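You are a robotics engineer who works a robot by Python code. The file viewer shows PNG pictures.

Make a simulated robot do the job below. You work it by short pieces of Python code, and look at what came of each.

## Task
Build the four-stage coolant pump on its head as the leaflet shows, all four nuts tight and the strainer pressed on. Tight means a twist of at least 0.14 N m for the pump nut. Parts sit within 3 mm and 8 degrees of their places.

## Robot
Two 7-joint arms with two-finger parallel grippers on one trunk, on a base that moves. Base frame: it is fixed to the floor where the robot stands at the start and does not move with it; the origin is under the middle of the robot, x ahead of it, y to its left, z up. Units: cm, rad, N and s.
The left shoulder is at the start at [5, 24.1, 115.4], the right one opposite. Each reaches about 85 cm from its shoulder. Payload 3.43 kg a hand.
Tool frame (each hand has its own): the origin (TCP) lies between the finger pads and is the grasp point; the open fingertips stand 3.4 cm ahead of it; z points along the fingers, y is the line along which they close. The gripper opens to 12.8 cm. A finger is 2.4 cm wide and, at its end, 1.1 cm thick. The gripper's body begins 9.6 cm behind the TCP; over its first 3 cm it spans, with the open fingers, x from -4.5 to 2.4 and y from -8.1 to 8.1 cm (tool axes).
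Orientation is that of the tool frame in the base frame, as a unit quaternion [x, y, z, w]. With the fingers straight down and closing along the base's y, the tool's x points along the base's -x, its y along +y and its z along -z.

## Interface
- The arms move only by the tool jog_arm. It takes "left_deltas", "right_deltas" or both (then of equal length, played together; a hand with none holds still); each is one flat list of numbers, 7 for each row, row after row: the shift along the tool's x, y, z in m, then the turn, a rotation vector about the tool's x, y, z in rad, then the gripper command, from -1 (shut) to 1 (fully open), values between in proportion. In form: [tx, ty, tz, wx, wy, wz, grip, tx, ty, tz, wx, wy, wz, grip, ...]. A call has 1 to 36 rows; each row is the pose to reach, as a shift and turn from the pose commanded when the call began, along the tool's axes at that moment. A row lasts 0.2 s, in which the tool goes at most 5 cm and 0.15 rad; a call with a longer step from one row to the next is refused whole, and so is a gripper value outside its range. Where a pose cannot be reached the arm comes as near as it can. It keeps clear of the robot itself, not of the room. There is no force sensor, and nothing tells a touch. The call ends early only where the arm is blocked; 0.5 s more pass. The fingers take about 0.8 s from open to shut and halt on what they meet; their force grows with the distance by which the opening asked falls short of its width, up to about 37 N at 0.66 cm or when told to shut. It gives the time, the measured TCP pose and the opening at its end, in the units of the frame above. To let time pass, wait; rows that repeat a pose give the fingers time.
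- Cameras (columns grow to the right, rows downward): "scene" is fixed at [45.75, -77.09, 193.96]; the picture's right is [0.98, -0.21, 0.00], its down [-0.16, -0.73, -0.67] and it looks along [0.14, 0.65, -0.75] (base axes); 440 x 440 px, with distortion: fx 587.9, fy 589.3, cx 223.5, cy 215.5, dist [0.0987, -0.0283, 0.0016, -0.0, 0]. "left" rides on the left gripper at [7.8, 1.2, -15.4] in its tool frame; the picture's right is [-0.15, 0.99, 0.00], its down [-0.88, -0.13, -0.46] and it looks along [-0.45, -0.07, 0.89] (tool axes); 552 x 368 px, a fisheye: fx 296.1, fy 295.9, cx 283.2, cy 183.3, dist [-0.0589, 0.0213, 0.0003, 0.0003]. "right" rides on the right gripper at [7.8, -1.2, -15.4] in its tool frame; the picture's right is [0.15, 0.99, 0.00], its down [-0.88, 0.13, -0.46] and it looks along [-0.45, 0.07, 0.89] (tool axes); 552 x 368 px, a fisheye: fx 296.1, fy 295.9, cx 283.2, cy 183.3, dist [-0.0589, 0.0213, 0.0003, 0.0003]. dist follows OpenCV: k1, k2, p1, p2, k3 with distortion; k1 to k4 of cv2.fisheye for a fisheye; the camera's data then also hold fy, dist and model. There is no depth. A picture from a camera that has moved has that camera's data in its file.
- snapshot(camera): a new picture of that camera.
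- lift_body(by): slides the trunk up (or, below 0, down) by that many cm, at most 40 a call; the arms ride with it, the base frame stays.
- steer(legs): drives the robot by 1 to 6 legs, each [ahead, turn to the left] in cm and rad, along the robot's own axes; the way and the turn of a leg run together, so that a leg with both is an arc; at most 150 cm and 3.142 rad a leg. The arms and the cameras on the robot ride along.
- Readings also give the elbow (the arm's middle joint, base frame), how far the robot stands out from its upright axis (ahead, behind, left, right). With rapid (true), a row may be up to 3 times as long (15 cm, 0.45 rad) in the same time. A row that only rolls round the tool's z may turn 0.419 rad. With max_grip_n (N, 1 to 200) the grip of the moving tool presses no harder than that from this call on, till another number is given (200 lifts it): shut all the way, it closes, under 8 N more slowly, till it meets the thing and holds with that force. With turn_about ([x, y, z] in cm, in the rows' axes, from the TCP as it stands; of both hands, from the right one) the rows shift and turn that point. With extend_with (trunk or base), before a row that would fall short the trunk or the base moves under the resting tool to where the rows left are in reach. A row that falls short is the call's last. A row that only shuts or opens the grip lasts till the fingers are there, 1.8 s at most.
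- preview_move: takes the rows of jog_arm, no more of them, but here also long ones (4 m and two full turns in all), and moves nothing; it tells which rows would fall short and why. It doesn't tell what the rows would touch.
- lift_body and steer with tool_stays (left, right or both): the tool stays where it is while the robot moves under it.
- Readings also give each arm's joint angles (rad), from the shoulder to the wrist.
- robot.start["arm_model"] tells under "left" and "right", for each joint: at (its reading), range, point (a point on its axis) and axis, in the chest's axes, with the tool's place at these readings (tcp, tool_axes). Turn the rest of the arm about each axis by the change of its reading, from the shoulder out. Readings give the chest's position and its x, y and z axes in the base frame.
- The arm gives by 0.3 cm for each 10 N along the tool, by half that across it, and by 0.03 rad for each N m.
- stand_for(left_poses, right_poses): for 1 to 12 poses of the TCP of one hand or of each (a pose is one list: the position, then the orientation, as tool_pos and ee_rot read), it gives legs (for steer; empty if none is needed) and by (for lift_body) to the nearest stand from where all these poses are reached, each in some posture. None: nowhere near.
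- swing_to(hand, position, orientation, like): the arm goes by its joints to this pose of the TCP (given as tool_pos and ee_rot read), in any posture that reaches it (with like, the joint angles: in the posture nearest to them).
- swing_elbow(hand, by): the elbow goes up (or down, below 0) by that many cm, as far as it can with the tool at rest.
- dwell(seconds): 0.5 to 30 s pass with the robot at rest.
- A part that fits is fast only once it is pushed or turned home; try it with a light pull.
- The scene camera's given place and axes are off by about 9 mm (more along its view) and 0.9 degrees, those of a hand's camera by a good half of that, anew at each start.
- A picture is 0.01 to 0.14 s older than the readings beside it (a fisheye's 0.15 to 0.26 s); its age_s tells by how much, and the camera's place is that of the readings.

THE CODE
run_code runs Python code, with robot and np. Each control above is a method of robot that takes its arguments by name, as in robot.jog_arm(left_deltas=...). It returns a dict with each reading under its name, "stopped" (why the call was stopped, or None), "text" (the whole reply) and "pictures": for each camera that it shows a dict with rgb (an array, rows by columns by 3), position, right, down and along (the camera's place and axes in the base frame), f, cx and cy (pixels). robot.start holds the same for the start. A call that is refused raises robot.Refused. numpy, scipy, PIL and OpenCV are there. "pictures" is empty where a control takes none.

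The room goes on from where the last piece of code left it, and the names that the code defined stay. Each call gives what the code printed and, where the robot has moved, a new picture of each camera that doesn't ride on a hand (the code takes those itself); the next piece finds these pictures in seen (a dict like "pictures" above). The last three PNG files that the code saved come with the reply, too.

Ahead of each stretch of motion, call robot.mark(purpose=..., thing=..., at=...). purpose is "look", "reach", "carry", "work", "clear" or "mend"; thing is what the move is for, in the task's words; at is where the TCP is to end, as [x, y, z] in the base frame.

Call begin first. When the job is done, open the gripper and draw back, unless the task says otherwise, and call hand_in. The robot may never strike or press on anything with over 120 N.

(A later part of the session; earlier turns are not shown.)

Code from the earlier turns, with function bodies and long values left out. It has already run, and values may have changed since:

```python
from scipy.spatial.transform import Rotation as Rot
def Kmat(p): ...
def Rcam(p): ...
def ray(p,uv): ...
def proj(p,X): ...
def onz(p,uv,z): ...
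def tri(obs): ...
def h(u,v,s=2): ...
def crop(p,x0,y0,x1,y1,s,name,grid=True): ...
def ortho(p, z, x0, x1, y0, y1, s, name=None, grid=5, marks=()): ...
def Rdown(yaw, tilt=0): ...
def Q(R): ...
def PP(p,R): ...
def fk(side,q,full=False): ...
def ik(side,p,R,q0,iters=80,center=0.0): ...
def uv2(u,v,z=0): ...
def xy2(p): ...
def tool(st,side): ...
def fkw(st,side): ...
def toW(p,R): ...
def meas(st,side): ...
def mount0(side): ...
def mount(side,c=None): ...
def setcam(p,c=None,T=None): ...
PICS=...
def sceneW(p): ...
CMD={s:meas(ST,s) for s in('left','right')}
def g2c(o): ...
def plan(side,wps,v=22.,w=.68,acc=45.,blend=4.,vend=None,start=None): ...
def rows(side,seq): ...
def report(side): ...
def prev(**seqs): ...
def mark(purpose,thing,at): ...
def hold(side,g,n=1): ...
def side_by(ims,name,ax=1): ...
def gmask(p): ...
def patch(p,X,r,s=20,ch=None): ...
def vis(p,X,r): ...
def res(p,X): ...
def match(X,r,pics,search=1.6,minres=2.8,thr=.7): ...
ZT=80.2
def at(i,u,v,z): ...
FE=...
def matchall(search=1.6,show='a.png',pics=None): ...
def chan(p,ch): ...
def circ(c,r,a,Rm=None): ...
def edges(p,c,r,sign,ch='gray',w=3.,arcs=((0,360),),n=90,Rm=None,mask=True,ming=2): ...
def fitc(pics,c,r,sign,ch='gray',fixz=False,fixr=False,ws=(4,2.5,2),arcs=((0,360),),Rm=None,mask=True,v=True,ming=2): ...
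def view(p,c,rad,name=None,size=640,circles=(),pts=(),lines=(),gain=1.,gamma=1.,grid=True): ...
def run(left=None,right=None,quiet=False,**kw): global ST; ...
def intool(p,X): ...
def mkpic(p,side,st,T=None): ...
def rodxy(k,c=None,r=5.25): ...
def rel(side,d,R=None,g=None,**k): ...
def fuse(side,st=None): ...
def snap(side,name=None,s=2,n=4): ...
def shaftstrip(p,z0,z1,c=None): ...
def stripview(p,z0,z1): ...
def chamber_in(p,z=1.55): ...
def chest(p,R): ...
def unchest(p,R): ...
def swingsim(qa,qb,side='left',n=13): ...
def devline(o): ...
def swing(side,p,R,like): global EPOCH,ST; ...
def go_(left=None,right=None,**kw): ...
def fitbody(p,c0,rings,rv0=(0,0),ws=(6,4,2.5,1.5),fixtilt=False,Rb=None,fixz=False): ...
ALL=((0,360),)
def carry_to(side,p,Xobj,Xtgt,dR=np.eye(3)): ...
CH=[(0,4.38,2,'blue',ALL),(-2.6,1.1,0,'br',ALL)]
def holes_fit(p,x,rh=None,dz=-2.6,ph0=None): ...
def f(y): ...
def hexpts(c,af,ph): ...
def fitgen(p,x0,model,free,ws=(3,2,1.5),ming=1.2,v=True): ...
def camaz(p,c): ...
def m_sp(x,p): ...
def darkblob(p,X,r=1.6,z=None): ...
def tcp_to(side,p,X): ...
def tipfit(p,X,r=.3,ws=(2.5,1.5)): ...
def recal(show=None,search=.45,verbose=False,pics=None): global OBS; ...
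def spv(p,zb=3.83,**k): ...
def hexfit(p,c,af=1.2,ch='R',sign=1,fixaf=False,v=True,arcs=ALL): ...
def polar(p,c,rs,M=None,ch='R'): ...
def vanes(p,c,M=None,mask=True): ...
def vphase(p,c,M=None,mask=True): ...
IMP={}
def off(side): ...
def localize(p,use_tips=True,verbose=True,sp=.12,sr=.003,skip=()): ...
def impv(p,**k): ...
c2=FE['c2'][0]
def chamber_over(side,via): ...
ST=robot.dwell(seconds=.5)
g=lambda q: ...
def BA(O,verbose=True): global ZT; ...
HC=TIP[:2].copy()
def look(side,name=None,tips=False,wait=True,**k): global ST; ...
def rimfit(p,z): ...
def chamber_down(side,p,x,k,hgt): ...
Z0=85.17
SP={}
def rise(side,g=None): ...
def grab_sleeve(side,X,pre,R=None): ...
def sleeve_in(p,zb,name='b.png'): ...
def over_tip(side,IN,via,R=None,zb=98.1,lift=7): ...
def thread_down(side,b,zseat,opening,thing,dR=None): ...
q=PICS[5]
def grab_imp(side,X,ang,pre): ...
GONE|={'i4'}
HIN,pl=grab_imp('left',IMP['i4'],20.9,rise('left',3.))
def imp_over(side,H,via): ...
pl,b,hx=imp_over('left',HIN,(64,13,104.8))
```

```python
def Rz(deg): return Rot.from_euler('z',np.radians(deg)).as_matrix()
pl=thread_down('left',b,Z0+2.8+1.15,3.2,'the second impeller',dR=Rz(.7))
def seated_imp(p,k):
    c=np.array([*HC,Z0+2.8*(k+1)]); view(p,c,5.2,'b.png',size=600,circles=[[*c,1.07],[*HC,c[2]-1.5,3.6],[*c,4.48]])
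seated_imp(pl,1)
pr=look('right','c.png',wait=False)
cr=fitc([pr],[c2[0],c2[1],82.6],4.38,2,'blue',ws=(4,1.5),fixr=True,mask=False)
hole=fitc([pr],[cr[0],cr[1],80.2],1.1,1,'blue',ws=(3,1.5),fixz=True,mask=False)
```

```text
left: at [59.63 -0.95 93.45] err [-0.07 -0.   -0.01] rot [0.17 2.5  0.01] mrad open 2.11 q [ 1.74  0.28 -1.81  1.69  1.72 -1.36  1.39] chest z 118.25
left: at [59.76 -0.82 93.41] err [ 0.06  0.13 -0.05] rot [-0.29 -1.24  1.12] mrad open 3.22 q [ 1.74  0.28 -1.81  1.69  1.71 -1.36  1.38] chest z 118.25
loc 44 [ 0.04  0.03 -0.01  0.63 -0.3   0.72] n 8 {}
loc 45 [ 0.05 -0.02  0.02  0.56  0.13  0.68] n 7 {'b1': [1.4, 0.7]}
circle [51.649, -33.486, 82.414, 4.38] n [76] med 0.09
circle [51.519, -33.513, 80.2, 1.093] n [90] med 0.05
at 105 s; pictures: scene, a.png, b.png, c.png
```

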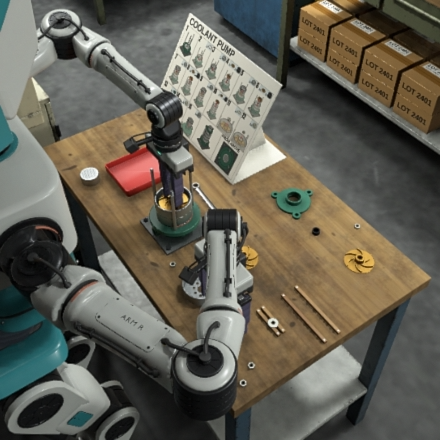

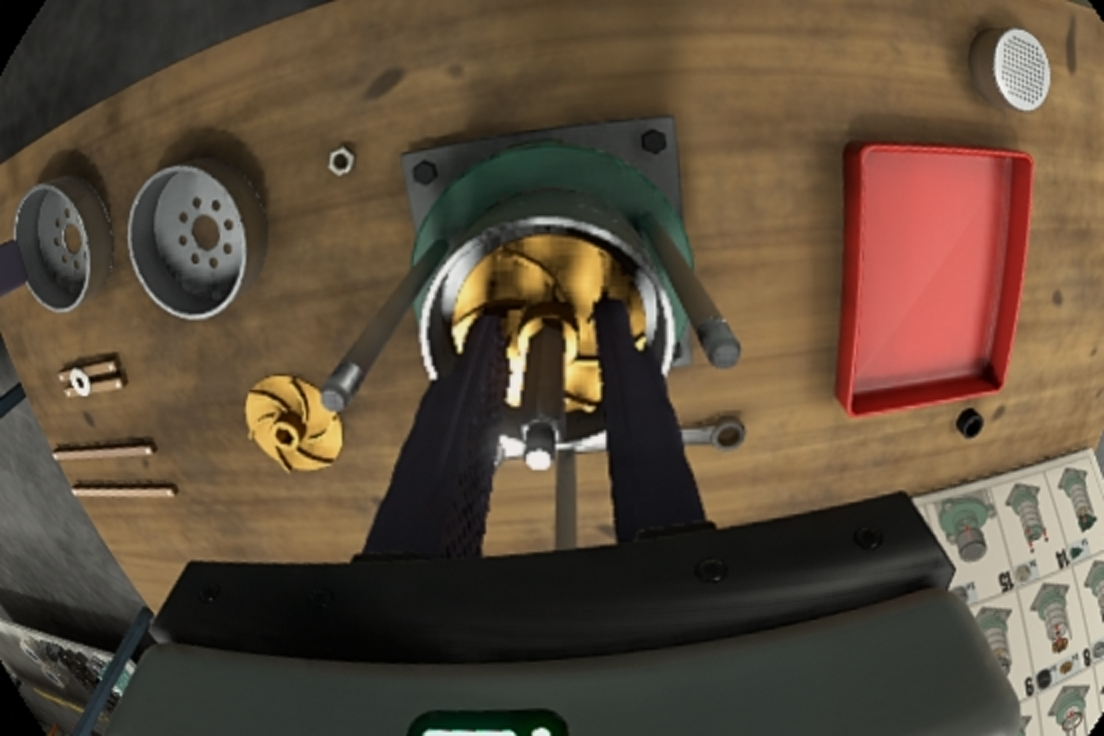

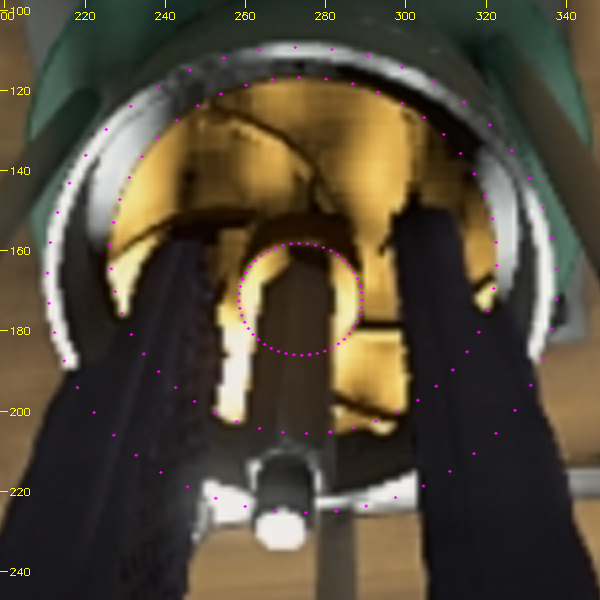

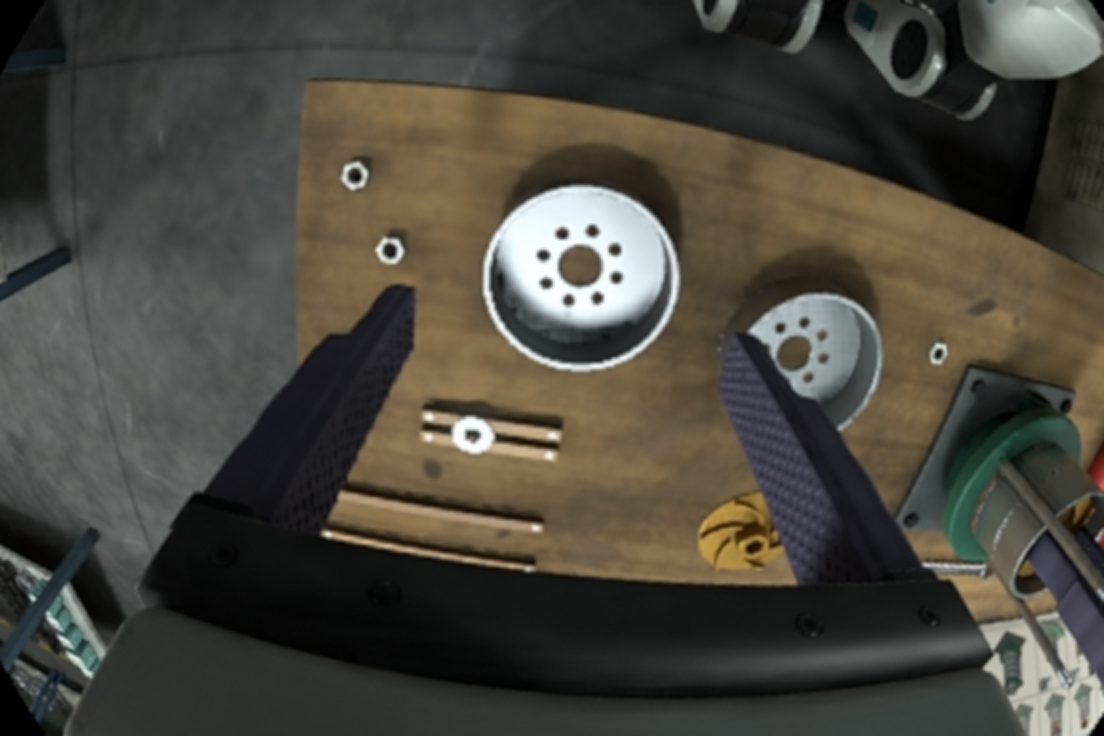

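```python
tg=tcp_to('right',pr,[hole[0],hole[1],ZT+.62+3.39]); X=SP['sp1']; tl=np.array([X[0]-.03,X[1]-.04,ZT+.5+3.39])-off('left')
sr=plan('right',[(tg+[0,0,3],None,10.6),(tg,None,10.4,10)])
sl_=plan('left',rise('left',3.2)+[(tl+[0,0,11],Rdown(0),4.),(tl+[0,0,1.6],None,3.5),(tl,None,3.3,7)],blend=3)
mark('reach','the third chamber (right hand); the third sleeve (left hand)',tg)
go_(left=sl_,right=sr,max_grip_n=200)
go_(right=hold('right',0),max_grip_n=35); GONE|={'c2'}
q=look('right',wait=False); t,R=q['T']; x,cs=fitbody(q,t+R@[0,0,1.4],CH); HG=t[2]-ZT; print(HG)
def chamber_over(side,via):
    c=CMD[side][0]; tg=np.array([*HC,99.0+4.0])-off(side)
    go_(**{side:plan(side,[(c+[0,0,8],None,None),(via,None,None),(tg+[0,0,1.4],None,None),(tg,None,None,8)])})
    p=look(side,'a.png'); t,R=p['T']; x,cs=fitbody(p,t+R@[0,0,1.4],CH); view(p,x[:3],6,'b.png',circles=cs); return p,x
mark('carry','the third chamber',(*HC,94.8))
pr,x=chamber_over('right',(57,-15,104.8))
```

```text
left: at [74.33 26.88 83.8 ] err [ 0.09  0.05 -0.02] rot [ 0.01 -0.31 -0.51] mrad open 3.72 q [ 1.49  0.66 -1.81  1.13  1.64 -1.28  0.47] chest z 118.15
right: at [ 51.57 -33.55  83.82] err [ 0.1   0.06 -0.15] rot [0.08 0.42 2.51] mrad open 10.44 q [ 1.59  1.22 -2.    2.17  1.34 -1.24  0.99] chest z 118.15
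right: at [ 51.57 -33.53  83.82] err [ 0.11  0.07 -0.15] rot [-0.94  0.57  2.05] mrad open 8.93 q [ 1.59  1.22 -2.    2.17  1.34 -1.24  0.99] chest z 118.15
loc 46 [-0.01  0.01  0.01  0.24  0.08  0.35] n 1 {}
body [ 51.59 -33.47  82.59] tilt deg [-0.37 -0.36] n [78, 90] med 0.10 | in tool [-0.1   0.05  1.33]
3.966962620891678
right: at [ 59.86  -0.83 103.01] err [0.09 0.16 0.  ] rot [0.83 0.74 3.03] mrad open 8.93 q [ 1.87  0.14 -1.67  1.52  1.87 -1.53  1.36] chest z 118.13
loc 47 [-0.01  0.03 -0.02  0.67  0.49 -0.76] n 10 {'k2': [-0.3, 1.9]}
body [ 59.9   -0.81 101.65] tilt deg [-0.36 -0.26] n [86, 90] med 0.19 | in tool [-0.11  0.05  1.33]
at 114 s; pictures: scene, a.png, b.png
```

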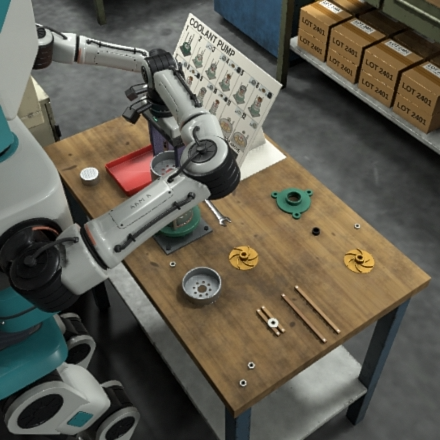

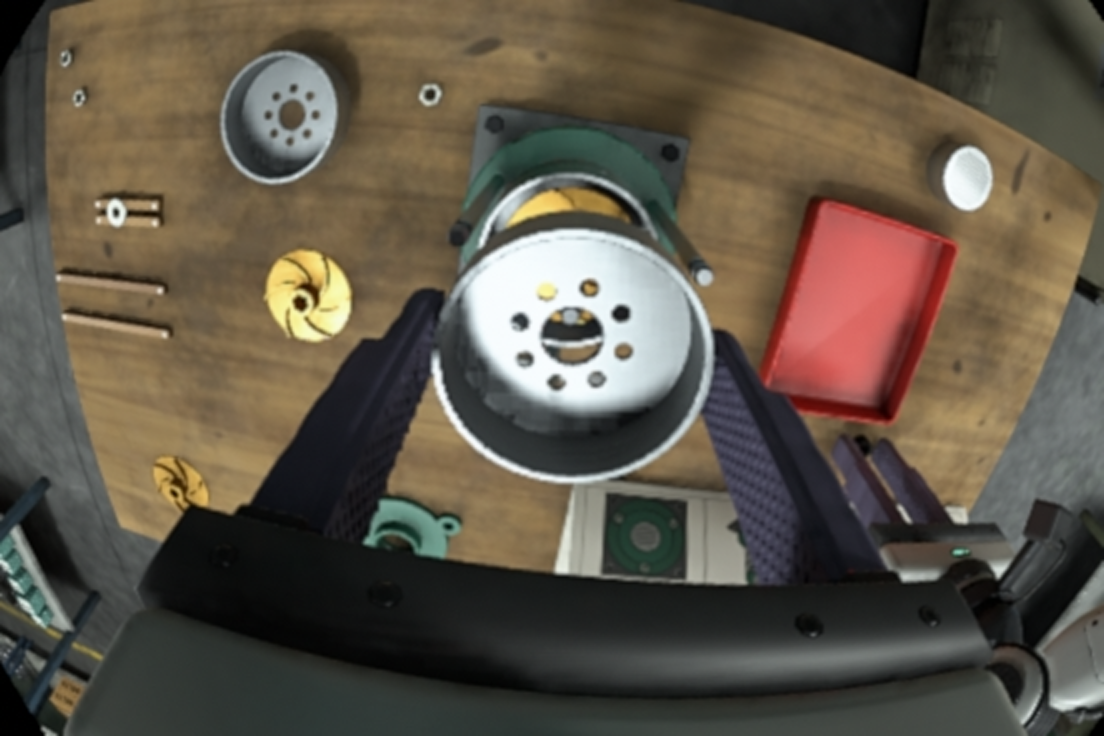

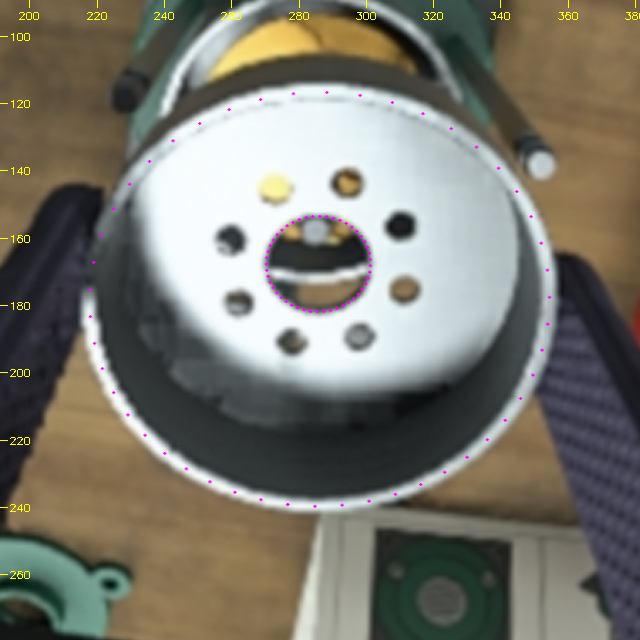

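```python
CH=[(0,4.335,2,'blue',ALL),(-2.56,1.1,0,'br',ALL)]
t,R=q['T']; x,cs=fitbody(q,t+R@[0,0,1.2],CH); t,R=pr['T']; x,cs=fitbody(pr,t+R@[0,0,1.2],CH)
def chamber_down(side,p,x,k,hgt):
    t=p['T'][0]; d=np.r_[HC-[.02,.02]-x[:2],Z0+2.8*k+hgt-.02-t[2]]; c=CMD[side][0]; print('d',d)
    go_(**{side:plan(side,[(c+[d[0],d[1],-.8],None,None,6),(c+d+[0,0,1],None,None,10),(c+d,None,None,4)],blend=.4)})
    mark('clear','the chamber',(*HC,104))
    go_(**{side:hold(side,10.)})
    p=look(side,'a.png',wait=False); t,R=p['T']
    x=fitc([p],[*HC,Z0+2.8*k+2.8],4.335,2,'blue',ws=(3,2),fixr=True,mask=False); print('in tool',intool(p,x)); view(p,x[:3],6.5,'b.png',circles=[x]); return p
pr=chamber_down('right',pr,x,2,HG)
```

```text
body [ 51.51 -33.49  82.75] tilt deg [-0.34 -0.18] n [78, 90] med 0.10 | in tool [-0.02  0.03  1.16]
body [ 59.82  -0.82 101.82] tilt deg [-0.3  -0.24] n [86, 90] med 0.10 | in tool [-0.02  0.03  1.17]
d [-0.07 -0.11 -8.26]
right: at [59.83 -1.04 94.7 ] err [ 0.13  0.06 -0.04] rot [-1.86  1.51  2.95] mrad open 8.93 q [ 1.75  0.14 -1.77  1.57  1.75 -1.4   1.39] chest z 118.01
right: at [59.85 -1.01 94.74] err [ 0.16  0.09 -0.  ] rot [-0.73  1.07  2.16] mrad open 9.93 q [ 1.75  0.14 -1.77  1.56  1.75 -1.4   1.39] chest z 118.01
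loc 48 [ 0.02  0.02 -0.05  1.43 -0.34  0.35] n 8 {}
circle [59.79, -0.988, 93.517, 4.335] n [89] med 0.13
in tool [-0.01  0.    1.17]
at 116 s; pictures: scene, a.png, b.png
```

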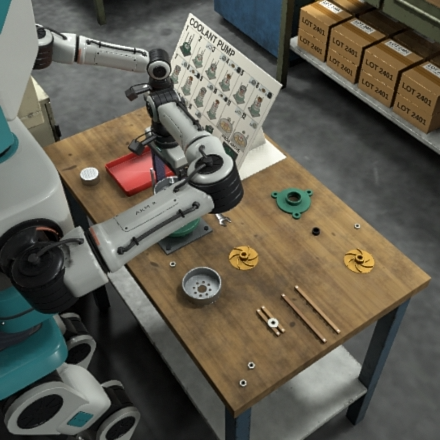

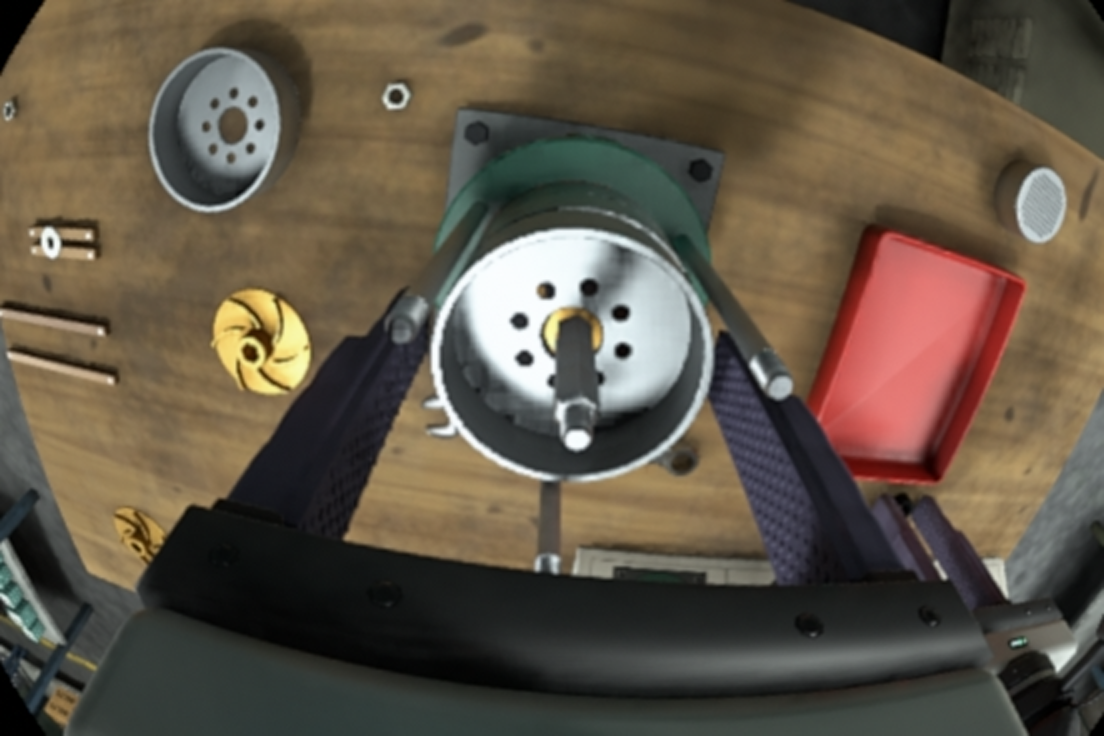

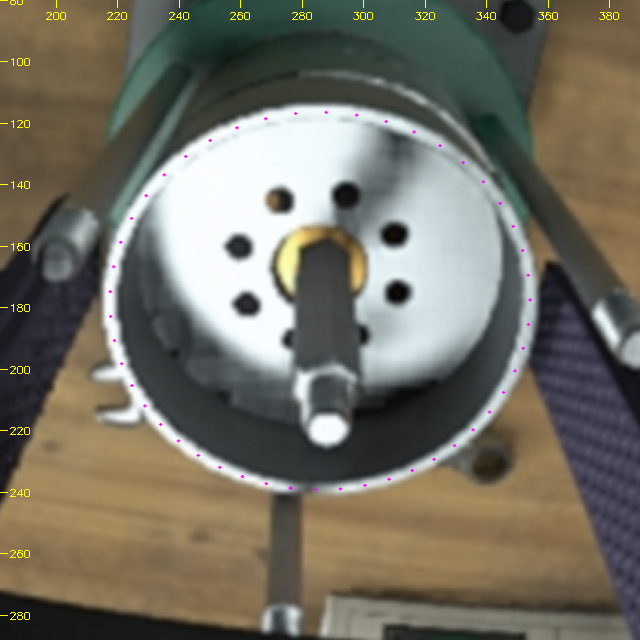

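```python
hs_=[hexfit(PICS[i],[67.7,-19.15,ZT+1.67]) for i in(28,30,48)]; X=np.mean(hs_,0); X[:2]=hs_[1][:2]*.5+hs_[2][:2]*.5; print(X,[vphase(PICS[i],[X[0],X[1],ZT+.47])-2.5 for i in(47,48,44)])
tg=np.array([X[0],X[1],ZT+.92+3.39])-off('right')
sr=plan('right',rise('right',10.)+[((66,-17,103),Rdown(np.radians(10)),5),(tg+[0,0,9],Rdown(np.radians(16.2)),4.2),(tg+[0,0,1.6],None,3.8),(tg,None,3.6,7)],blend=3)
mark('reach','the third impeller',tg)
go_(right=sr,max_grip_n=200)
mark('reach','the third sleeve',CMD['left'][0])
go_(left=hold('left',0),max_grip_n=18)
pl=look('left',wait=False); SIN,=sleeve_in(pl,pl['T'][0][2]-ZT,'c.png')
mark('carry','the third sleeve',(*HC,94.6))
pl,b=over_tip('left',SIN,(64,10,104))
view(pl,b+[0,0,.6],2.4,'b.png',gain=2,gamma=.7,circles=[[*b,.95],[*(b+[0,0,1.15]),.95]],size=500);
```

```text
hex [67.74, -19.179, 1.207] corner 16.8 n 90 med 0.006
hex [67.741, -19.172, 1.208] corner 16.4 n 90 med 0.008
hex [67.657, -19.134, 1.153] corner 18.0 n 90 med 0.010
[ 67.7  -19.15  81.62   1.19  17.07] [np.float64(15.187860136671823), np.float64(13.807329856154684), np.float64(15.936377230665329)]
right: at [ 67.77 -19.14  84.31] err [0.09 0.1  0.04] rot [-2.93  1.8  -3.98] mrad open 3.64 q [ 1.51  0.53 -1.83  1.49  1.55 -1.29  0.68] chest z 118.47
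left: at [74.32 26.92 83.85] err [0.09 0.08 0.03] rot [ 0.18 -2.11  0.29] mrad open 1.94 q [ 1.51  0.65 -1.85  1.13  1.67 -1.26  0.47] chest z 118.47
loc 49 [-0.01 -0.    0.01 -0.47 -0.03  0.86] n 2 {}
fit [74.291, 26.888, 79.949] n [28, 25, 28] med 0.09
sleeve in tool [-0.01  0.01  3.9 ]
left: at [ 59.72  -0.94 101.88] err [-0.01  0.01 -0.1 ] rot [ 1.26 -0.4   0.78] mrad open 1.94 q [ 1.88  0.29 -1.71  1.66  1.86 -1.5   1.34] chest z 118.03
loc 50 [-0.04  0.01  0.   -2.42 -0.45  0.2 ] n 15 {'R0': [0.2, 0.1], 'R1': [-0.0, -0.0], 'R2': [-0.1, -0.1]}
held point [59.72 -0.92 98.09] axis [59.77 -0.91]
at 125 s; pictures: scene, c.png, a.png, b.png
```

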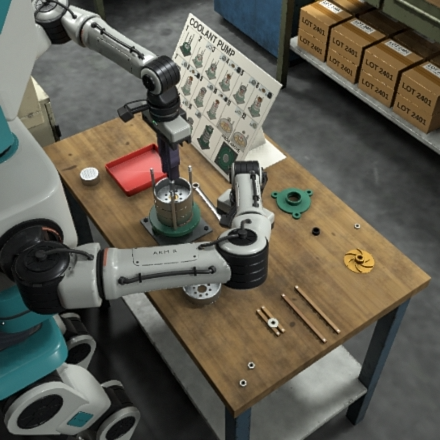

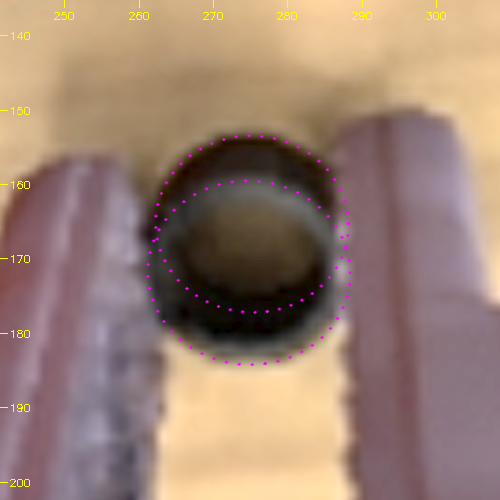

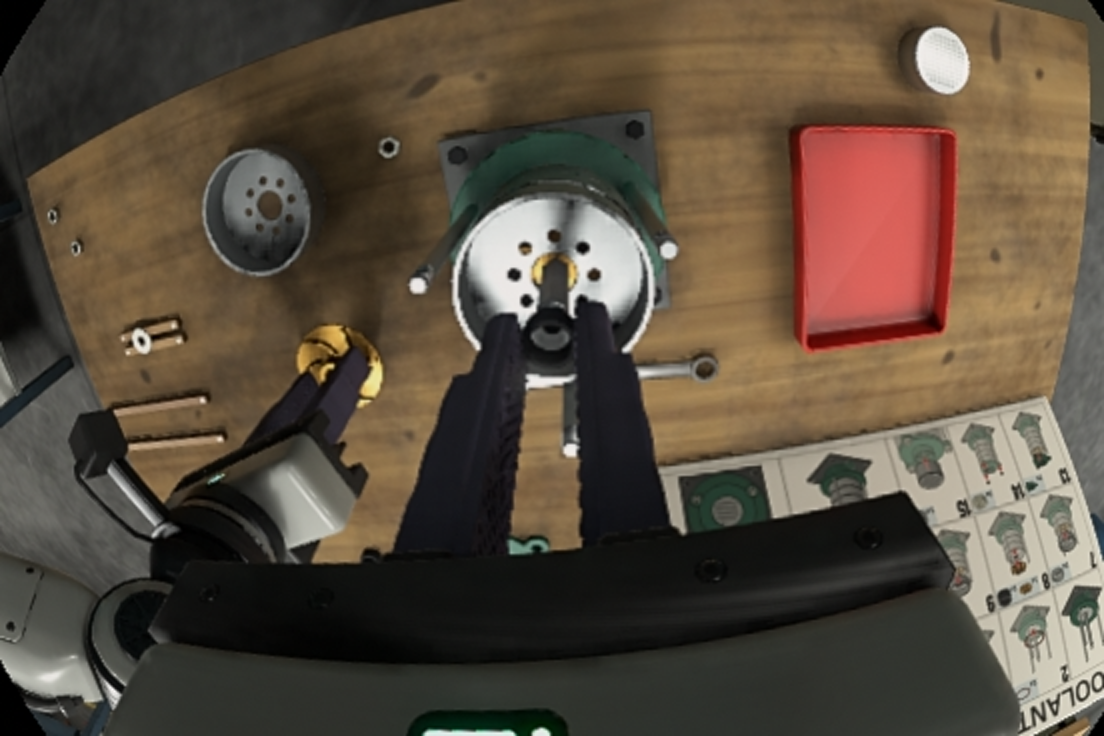

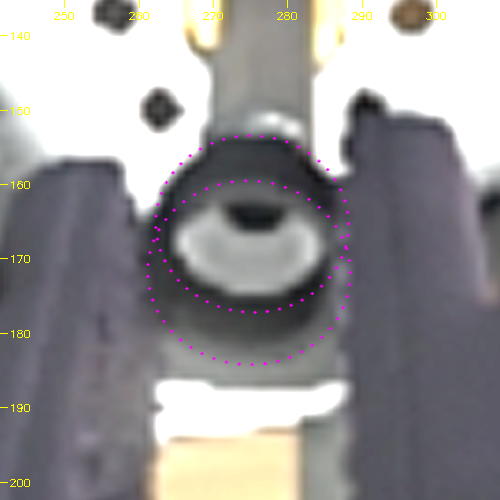

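```python
pl=thread_down('left',b,Z0+5.6,3.0,'the third sleeve')
b=np.array([*HC,Z0+5.6]); view(pl,b+[0,0,.6],2.4,'c.png',gain=2,gamma=.7,circles=[[*b,.95],[*(b+[0,0,1.15]),.95]],size=500)
stp=onz(PICS[35],h(240,371),82.3); print('strainer',stp)
mark('clear','the third sleeve',(stp[0],stp[1],102))
go_(left=plan('left',rise('left',3.)+[((55,14,105),None,5),((stp[0],stp[1],102),None,7)],blend=3),max_grip_n=200)
mark('reach','the third impeller',CMD['right'][0])
go_(right=hold('right',0),max_grip_n=25); GONE|={'i1'}
p=look('right',wait=False); t,R=p['T']; hx=hexfit(p,[t[0],t[1],ZT+1.67]); HIN=intool(p,hx); print(HIN)
view(p,hx[:3],4.3,'b.png',size=600,lines=[hexpts(hx[:3],hx[3],np.radians(hx[4]))]);
```

```text
left: at [59.8  -0.98 94.87] err [ 0.02 -0.04  0.17] rot [-0.84 -2.23  0.01] mrad open 1.94 q [ 1.77  0.29 -1.8   1.7   1.74 -1.38  1.37] chest z 118.21
left: at [59.76 -0.96 94.69] err [-0.02 -0.02 -0.01] rot [-0.54 -2.1   0.07] mrad open 3.0 q [ 1.77  0.29 -1.8   1.7   1.74 -1.38  1.37] chest z 118.21
loc 51 [-0.    0.01  0.04  0.68 -0.28  0.72] n 9 {}
strainer [49.82 27.05 82.3 ]
left: at [ 49.76  27.12 101.98] err [-0.06  0.07 -0.02] rot [-0.49 -0.75  0.51] mrad open 7.3 q [ 1.97  1.32 -1.72  2.27  1.8  -1.69  0.95] chest z 118.2
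right: at [ 67.68 -19.23  84.32] err [-0.01  0.01  0.05] rot [-3.16  2.68 -3.09] mrad open 2.09 q [ 1.54  0.53 -1.85  1.49  1.57 -1.28  0.68] chest z 118.2
loc 52 [ 0.04 -0.    0.04  1.16  0.1  -0.65] n 6 {'n3': [-0.6, -0.3], 'b1': [2.0, 0.3]}
hex [67.704, -19.192, 1.217] corner 15.9 n 90 med 0.012
[0.02 0.   2.7 ]
at 132 s; pictures: scene, a.png, c.png, b.png
```

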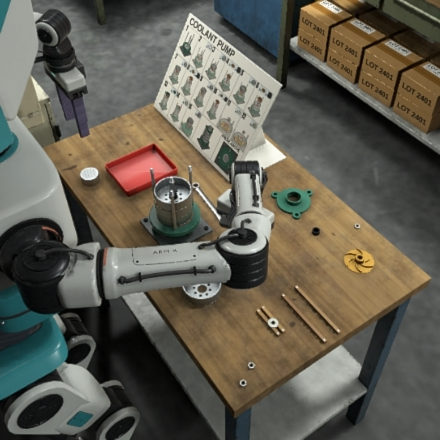

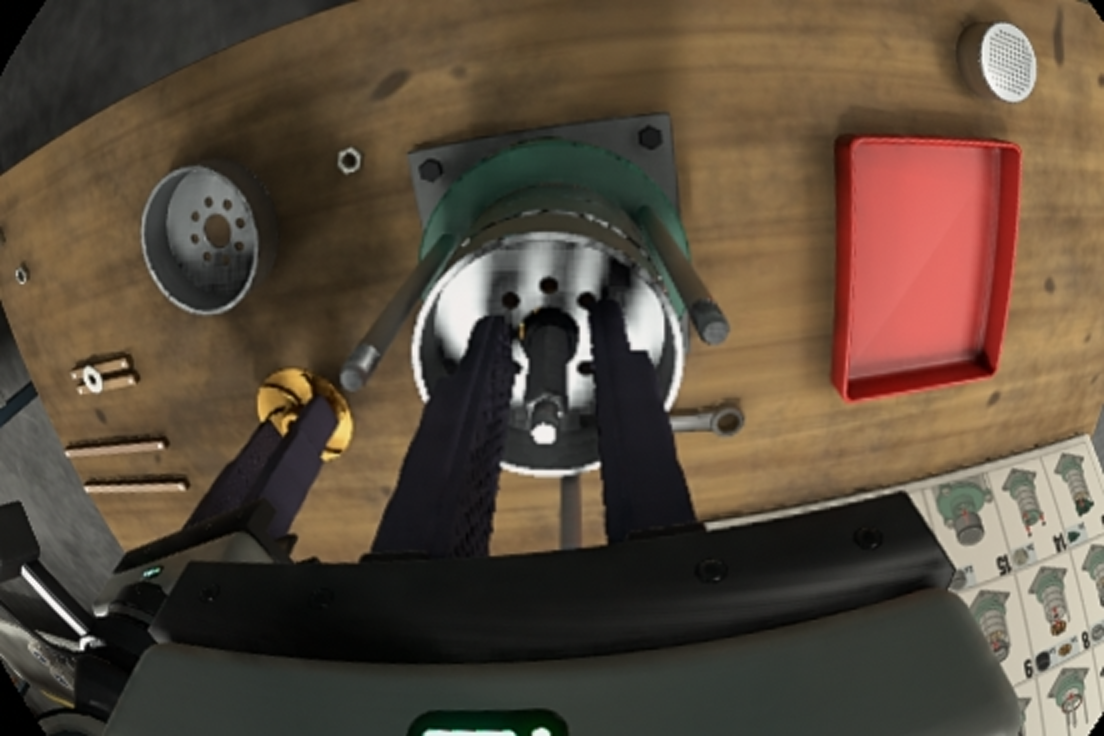

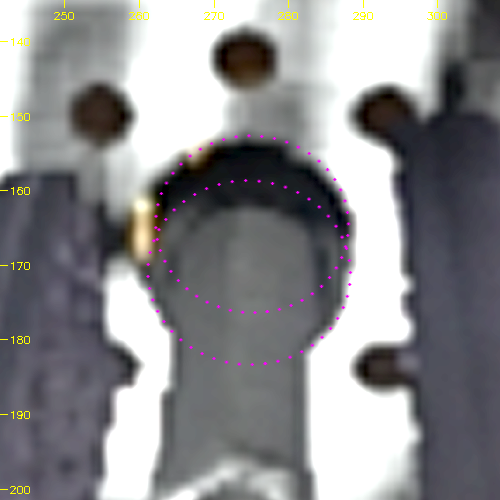

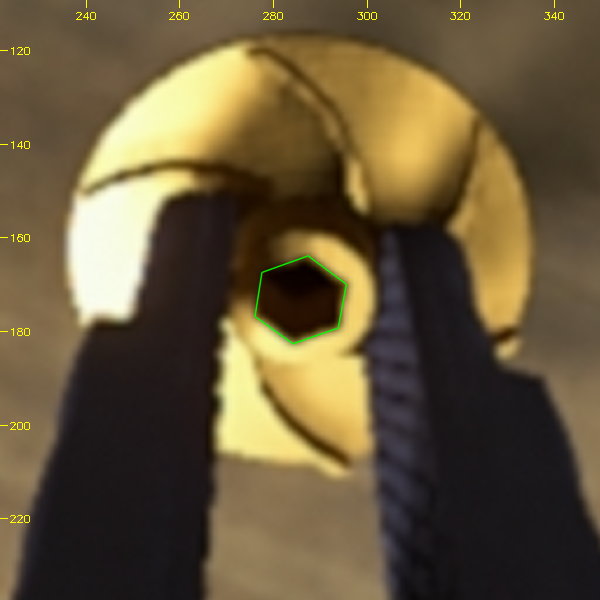

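```python
def imp_over(side,H,via,lift=7):
    p,b=over_tip(side,H+[0,0,1.67],via,R=Rdown(0),zb=98.15,lift=lift); t,R=p['T']
    hx=hexfit(p,t+R@H); print('hub top in tool',intool(p,hx))
    view(p,hx[:3],4.3,'b.png',size=600,lines=[hexpts(hx[:3],hx[3],np.radians(hx[4]))],circles=[[*hx[:2],hx[2]-1.5,3.6]]); return p,b,hx
mark('carry','the third impeller',(*HC,96.3))
pr,b,hx=imp_over('right',HIN,(65.5,-14.5,104.8),lift=9)
```

```text
right: at [ 59.78  -0.94 102.52] err [ 0.02  0.05 -0.01] rot [ 2.81  2.94 -0.81] mrad open 2.09 q [ 1.85  0.14 -1.67  1.53  1.86 -1.53  1.37] chest z 118.19
loc 53 [-0.05  0.01 -0.02 -0.18 -0.85  1.04] n 12 {'R0': [0.1, -0.1], 'R1': [0.0, 0.0], 'R2': [-0.1, -0.1]}
held point [59.73 -0.94 98.1 ] axis [59.77 -0.91]
hex [59.728, -0.93, 1.219] corner -0.2 n 90 med 0.010
hub top in tool [0.02 0.01 2.7 ]
at 135 s; pictures: scene, a.png, b.png
```

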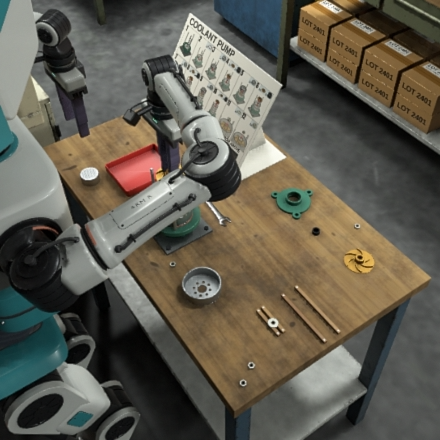

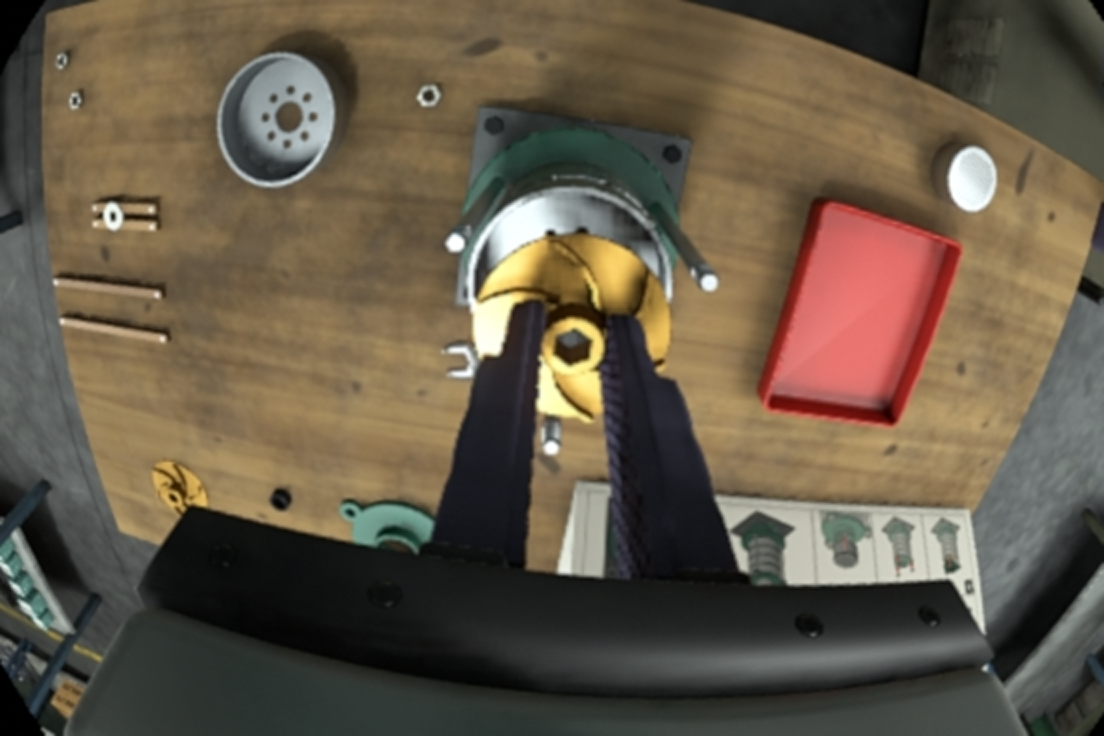

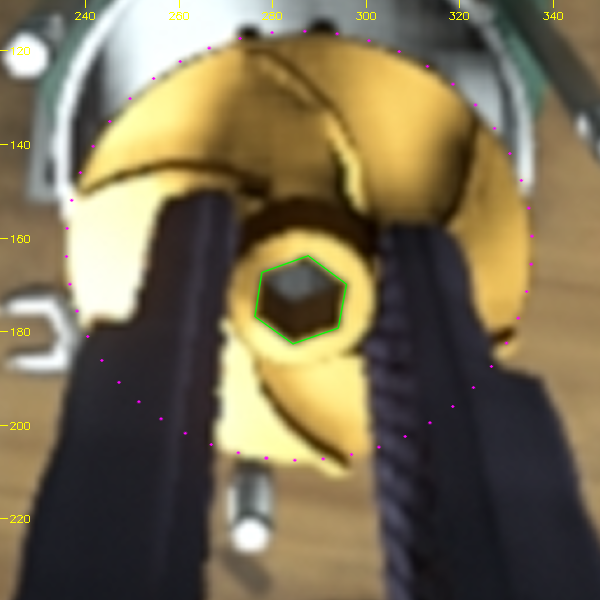

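```python
pr=thread_down('right',b,Z0+5.6+1.17,3.2,'the third impeller')
seated_imp(pr,2)
ps=[PICS[i] for i in(53,48,47)]
cr=fitc(ps,[*FE['c1'][0][:2],82.75],4.335,2,'blue',ws=(4,1.5),fixr=True,mask=False)
hole=fitc(ps,[cr[0],cr[1],80.2],1.1,1,'blue',ws=(3,1.5),fixz=True,mask=False)
```

```text
right: at [59.77 -0.99 96.3 ] err [-0.04 -0.02 -0.09] rot [ 0.41  4.62 -2.  ] mrad open 2.09 q [ 1.75  0.14 -1.73  1.56  1.76 -1.44  1.39] chest z 118.19
right: at [59.87 -0.97 96.39] err [ 0.06  0.   -0.  ] rot [ 0.21  3.71 -1.45] mrad open 3.21 q [ 1.75  0.14 -1.73  1.56  1.76 -1.44  1.39] chest z 118.19
loc 54 [ 0.03 -0.03  0.    0.27 -0.12 -0.34] n 8 {}
circle [54.363, -21.024, 82.542, 4.335] n [76, 85, 83] med 0.13
circle [54.317, -20.898, 80.2, 1.081] n [90, 90, 90] med 0.08
at 138 s; pictures: scene, a.png, b.png
```

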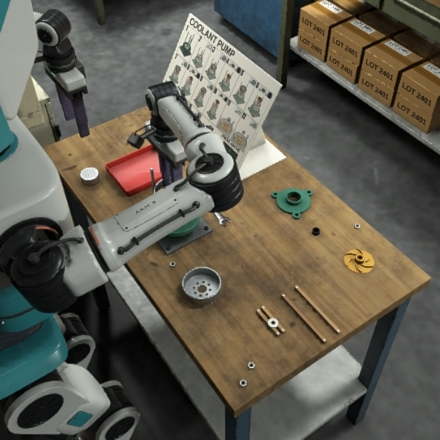

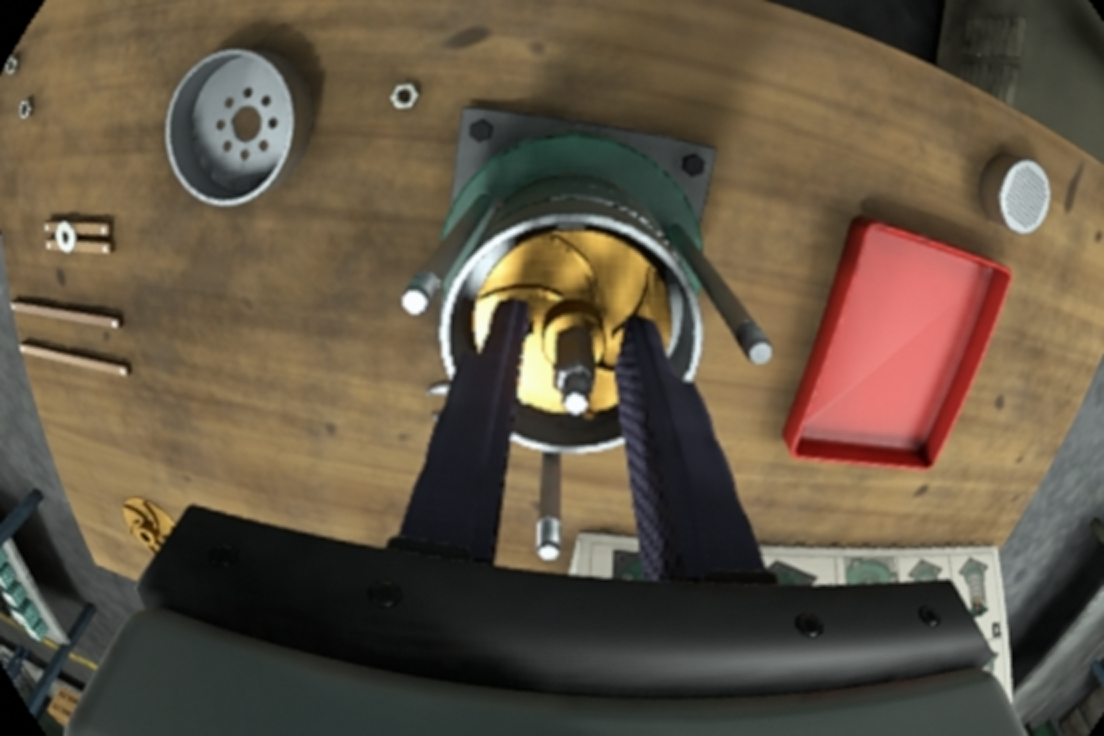

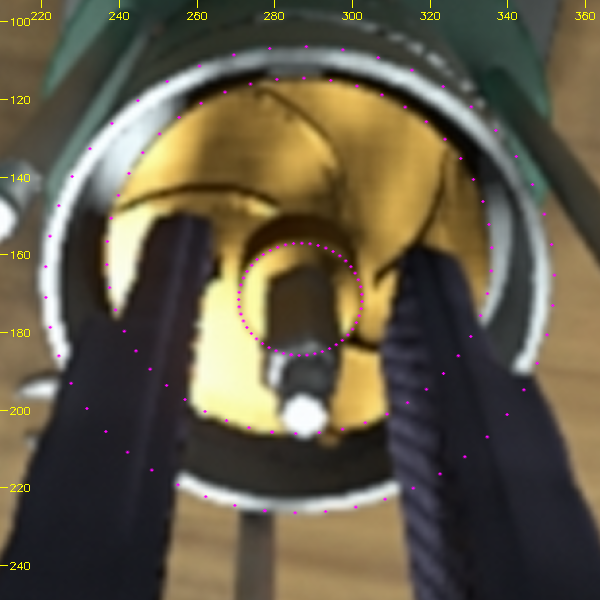

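```python
tg=np.array([54.33,-20.95,ZT+.62+3.39])-off('right')
mark('reach','the fourth chamber',tg)
go_(right=plan('right',rise('right',3.2)+[((55.5,-17,103),None,10),(tg+[0,0,9],None,10.6),(tg+[0,0,2],None,10.6),(tg,None,10.4,8)],blend=3),max_grip_n=200)
go_(right=hold('right',0),max_grip_n=35); GONE|={'c1'}
q=look('right',wait=False); t,R=q['T']; x,cs=fitbody(q,t+R@[0,0,1.2],CH); HG=t[2]-ZT; print(HG)
assert 8.7<ST['right_opening']<9.1
def chamber_over(side,via,lift=8):
    c=CMD[side][0]; tg=np.array([*HC,98.9+4.0])-off(side)
    go_(**{side:plan(side,[(c+[0,0,lift],None,None),(via,None,None),(tg+[0,0,1.4],None,None),(tg,None,None,8)],blend=3)})
    p=look(side,'a.png'); t,R=p['T']; x,cs=fitbody(p,t+R@[0,0,1.2],CH); view(p,x[:3],6,'b.png',circles=cs); return p,x
mark('carry','the fourth chamber',(*HC,97.6))
pr,x=chamber_over('right',(55.5,-16,105),lift=10)
```

```text
right: at [ 54.4  -20.96  83.92] err [ 0.08  0.06 -0.04] rot [4.31 2.09 1.87] mrad open 10.38 q [ 1.56  0.78 -1.94  2.06  1.38 -1.24  1.32] chest z 118.54
right: at [ 54.34 -20.94  84.07] err [0.02 0.09 0.1 ] rot [4.29 1.22 0.18] mrad open 8.92 q [ 1.56  0.78 -1.94  2.07  1.38 -1.24  1.32] chest z 118.54
loc 55 [ 0.04 -0.02 -0.   -0.17 -0.35  1.62] n 5 {'b1': [2.1, 1.2]}
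body [ 54.36 -20.92  82.71] tilt deg [-0.32  0.06] n [81, 90] med 0.11 | in tool [0.02 0.04 1.29]
4.054312661547243
right: at [ 59.8   -1.   102.85] err [ 0.06 -0.01 -0.06] rot [4.18 0.91 0.9 ] mrad open 8.92 q [ 1.86  0.14 -1.66  1.53  1.86 -1.54  1.36] chest z 118.06
loc 56 [ 0.04  0.03  0.01  0.9  -0.74  1.14] n 8 {}
body [ 59.77  -0.88 101.62] tilt deg [-0.52 -0.05] n [87, 90] med 0.11 | in tool [0.04 0.04 1.28]
at 146 s; pictures: scene, a.png, b.png
```

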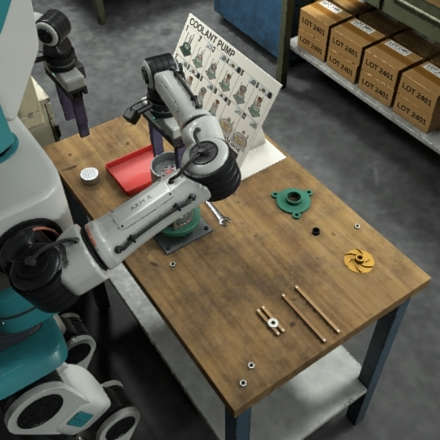

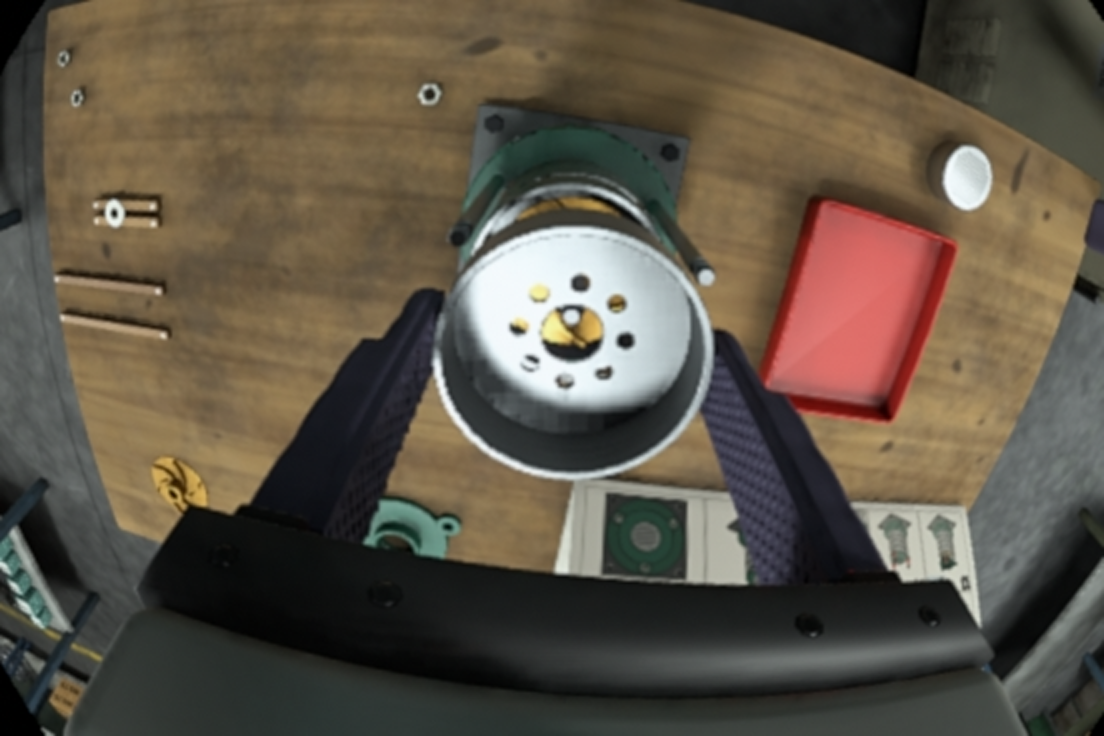

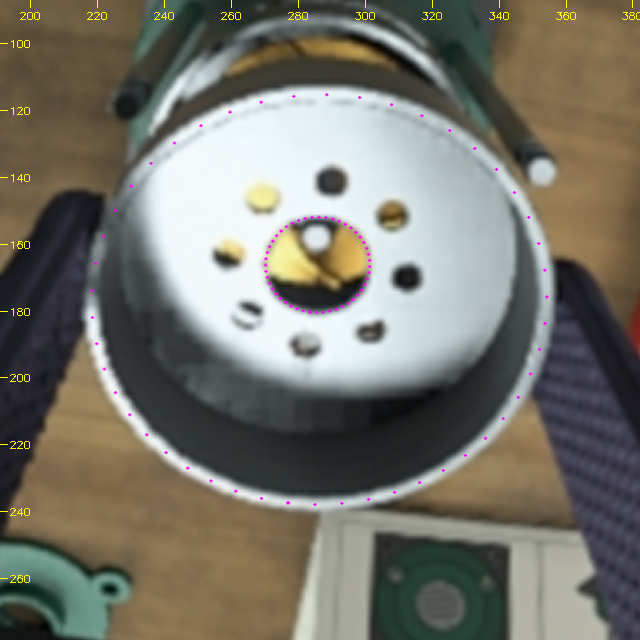

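```python
pr=chamber_down('right',pr,x,3,HG+.02)
for n in('n1','n2','n3','n4','w','e1','e2','e3','i3'): print(n,FE[n][0])
def nutview(p,X,**k): return view(p,X,1.4,size=380,**k)
side_by([nutview(PICS[45],FE['n1'][0]),nutview(PICS[45],FE['n2'][0]),nutview(PICS[55],FE['n3'][0]),nutview(PICS[14],FE['n4'][0])],'c.png');
```

```text
d [-0.03 -0.05 -5.27]
right: at [59.84 -1.11 97.62] err [ 0.12 -0.07 -0.01] rot [4.76 1.22 1.25] mrad open 8.92 q [ 1.79  0.15 -1.73  1.57  1.79 -1.44  1.39] chest z 118.16
right: at [59.88 -1.11 97.65] err [ 0.17 -0.07  0.01] rot [ 4.75 -0.03  1.28] mrad open 9.95 q [ 1.79  0.15 -1.73  1.56  1.79 -1.44  1.38] chest z 118.17
loc 57 [-0.01  0.04 -0.01  1.43  0.44  0.19] n 8 {}
circle [59.75, -0.953, 96.355, 4.335] n [84] med 0.1
in tool [0.04 0.03 1.28]
n1 [ 52.19 -43.26  80.55]
n2 [ 48.36 -45.27  80.55]
n3 [ 52.56 -11.2   80.53]
n4 [ 96.81 -27.77  80.8 ]
w [ 61.83 -37.83  80.84]
e1 [ 86.61 -15.87  80.82]
e2 [87.02 -7.57 80.78]
e3 [ 95.58 -11.69  80.88]
i3 [ 89.77 -35.49  81.27]
at 148 s; pictures: scene, a.png, b.png, c.png
```

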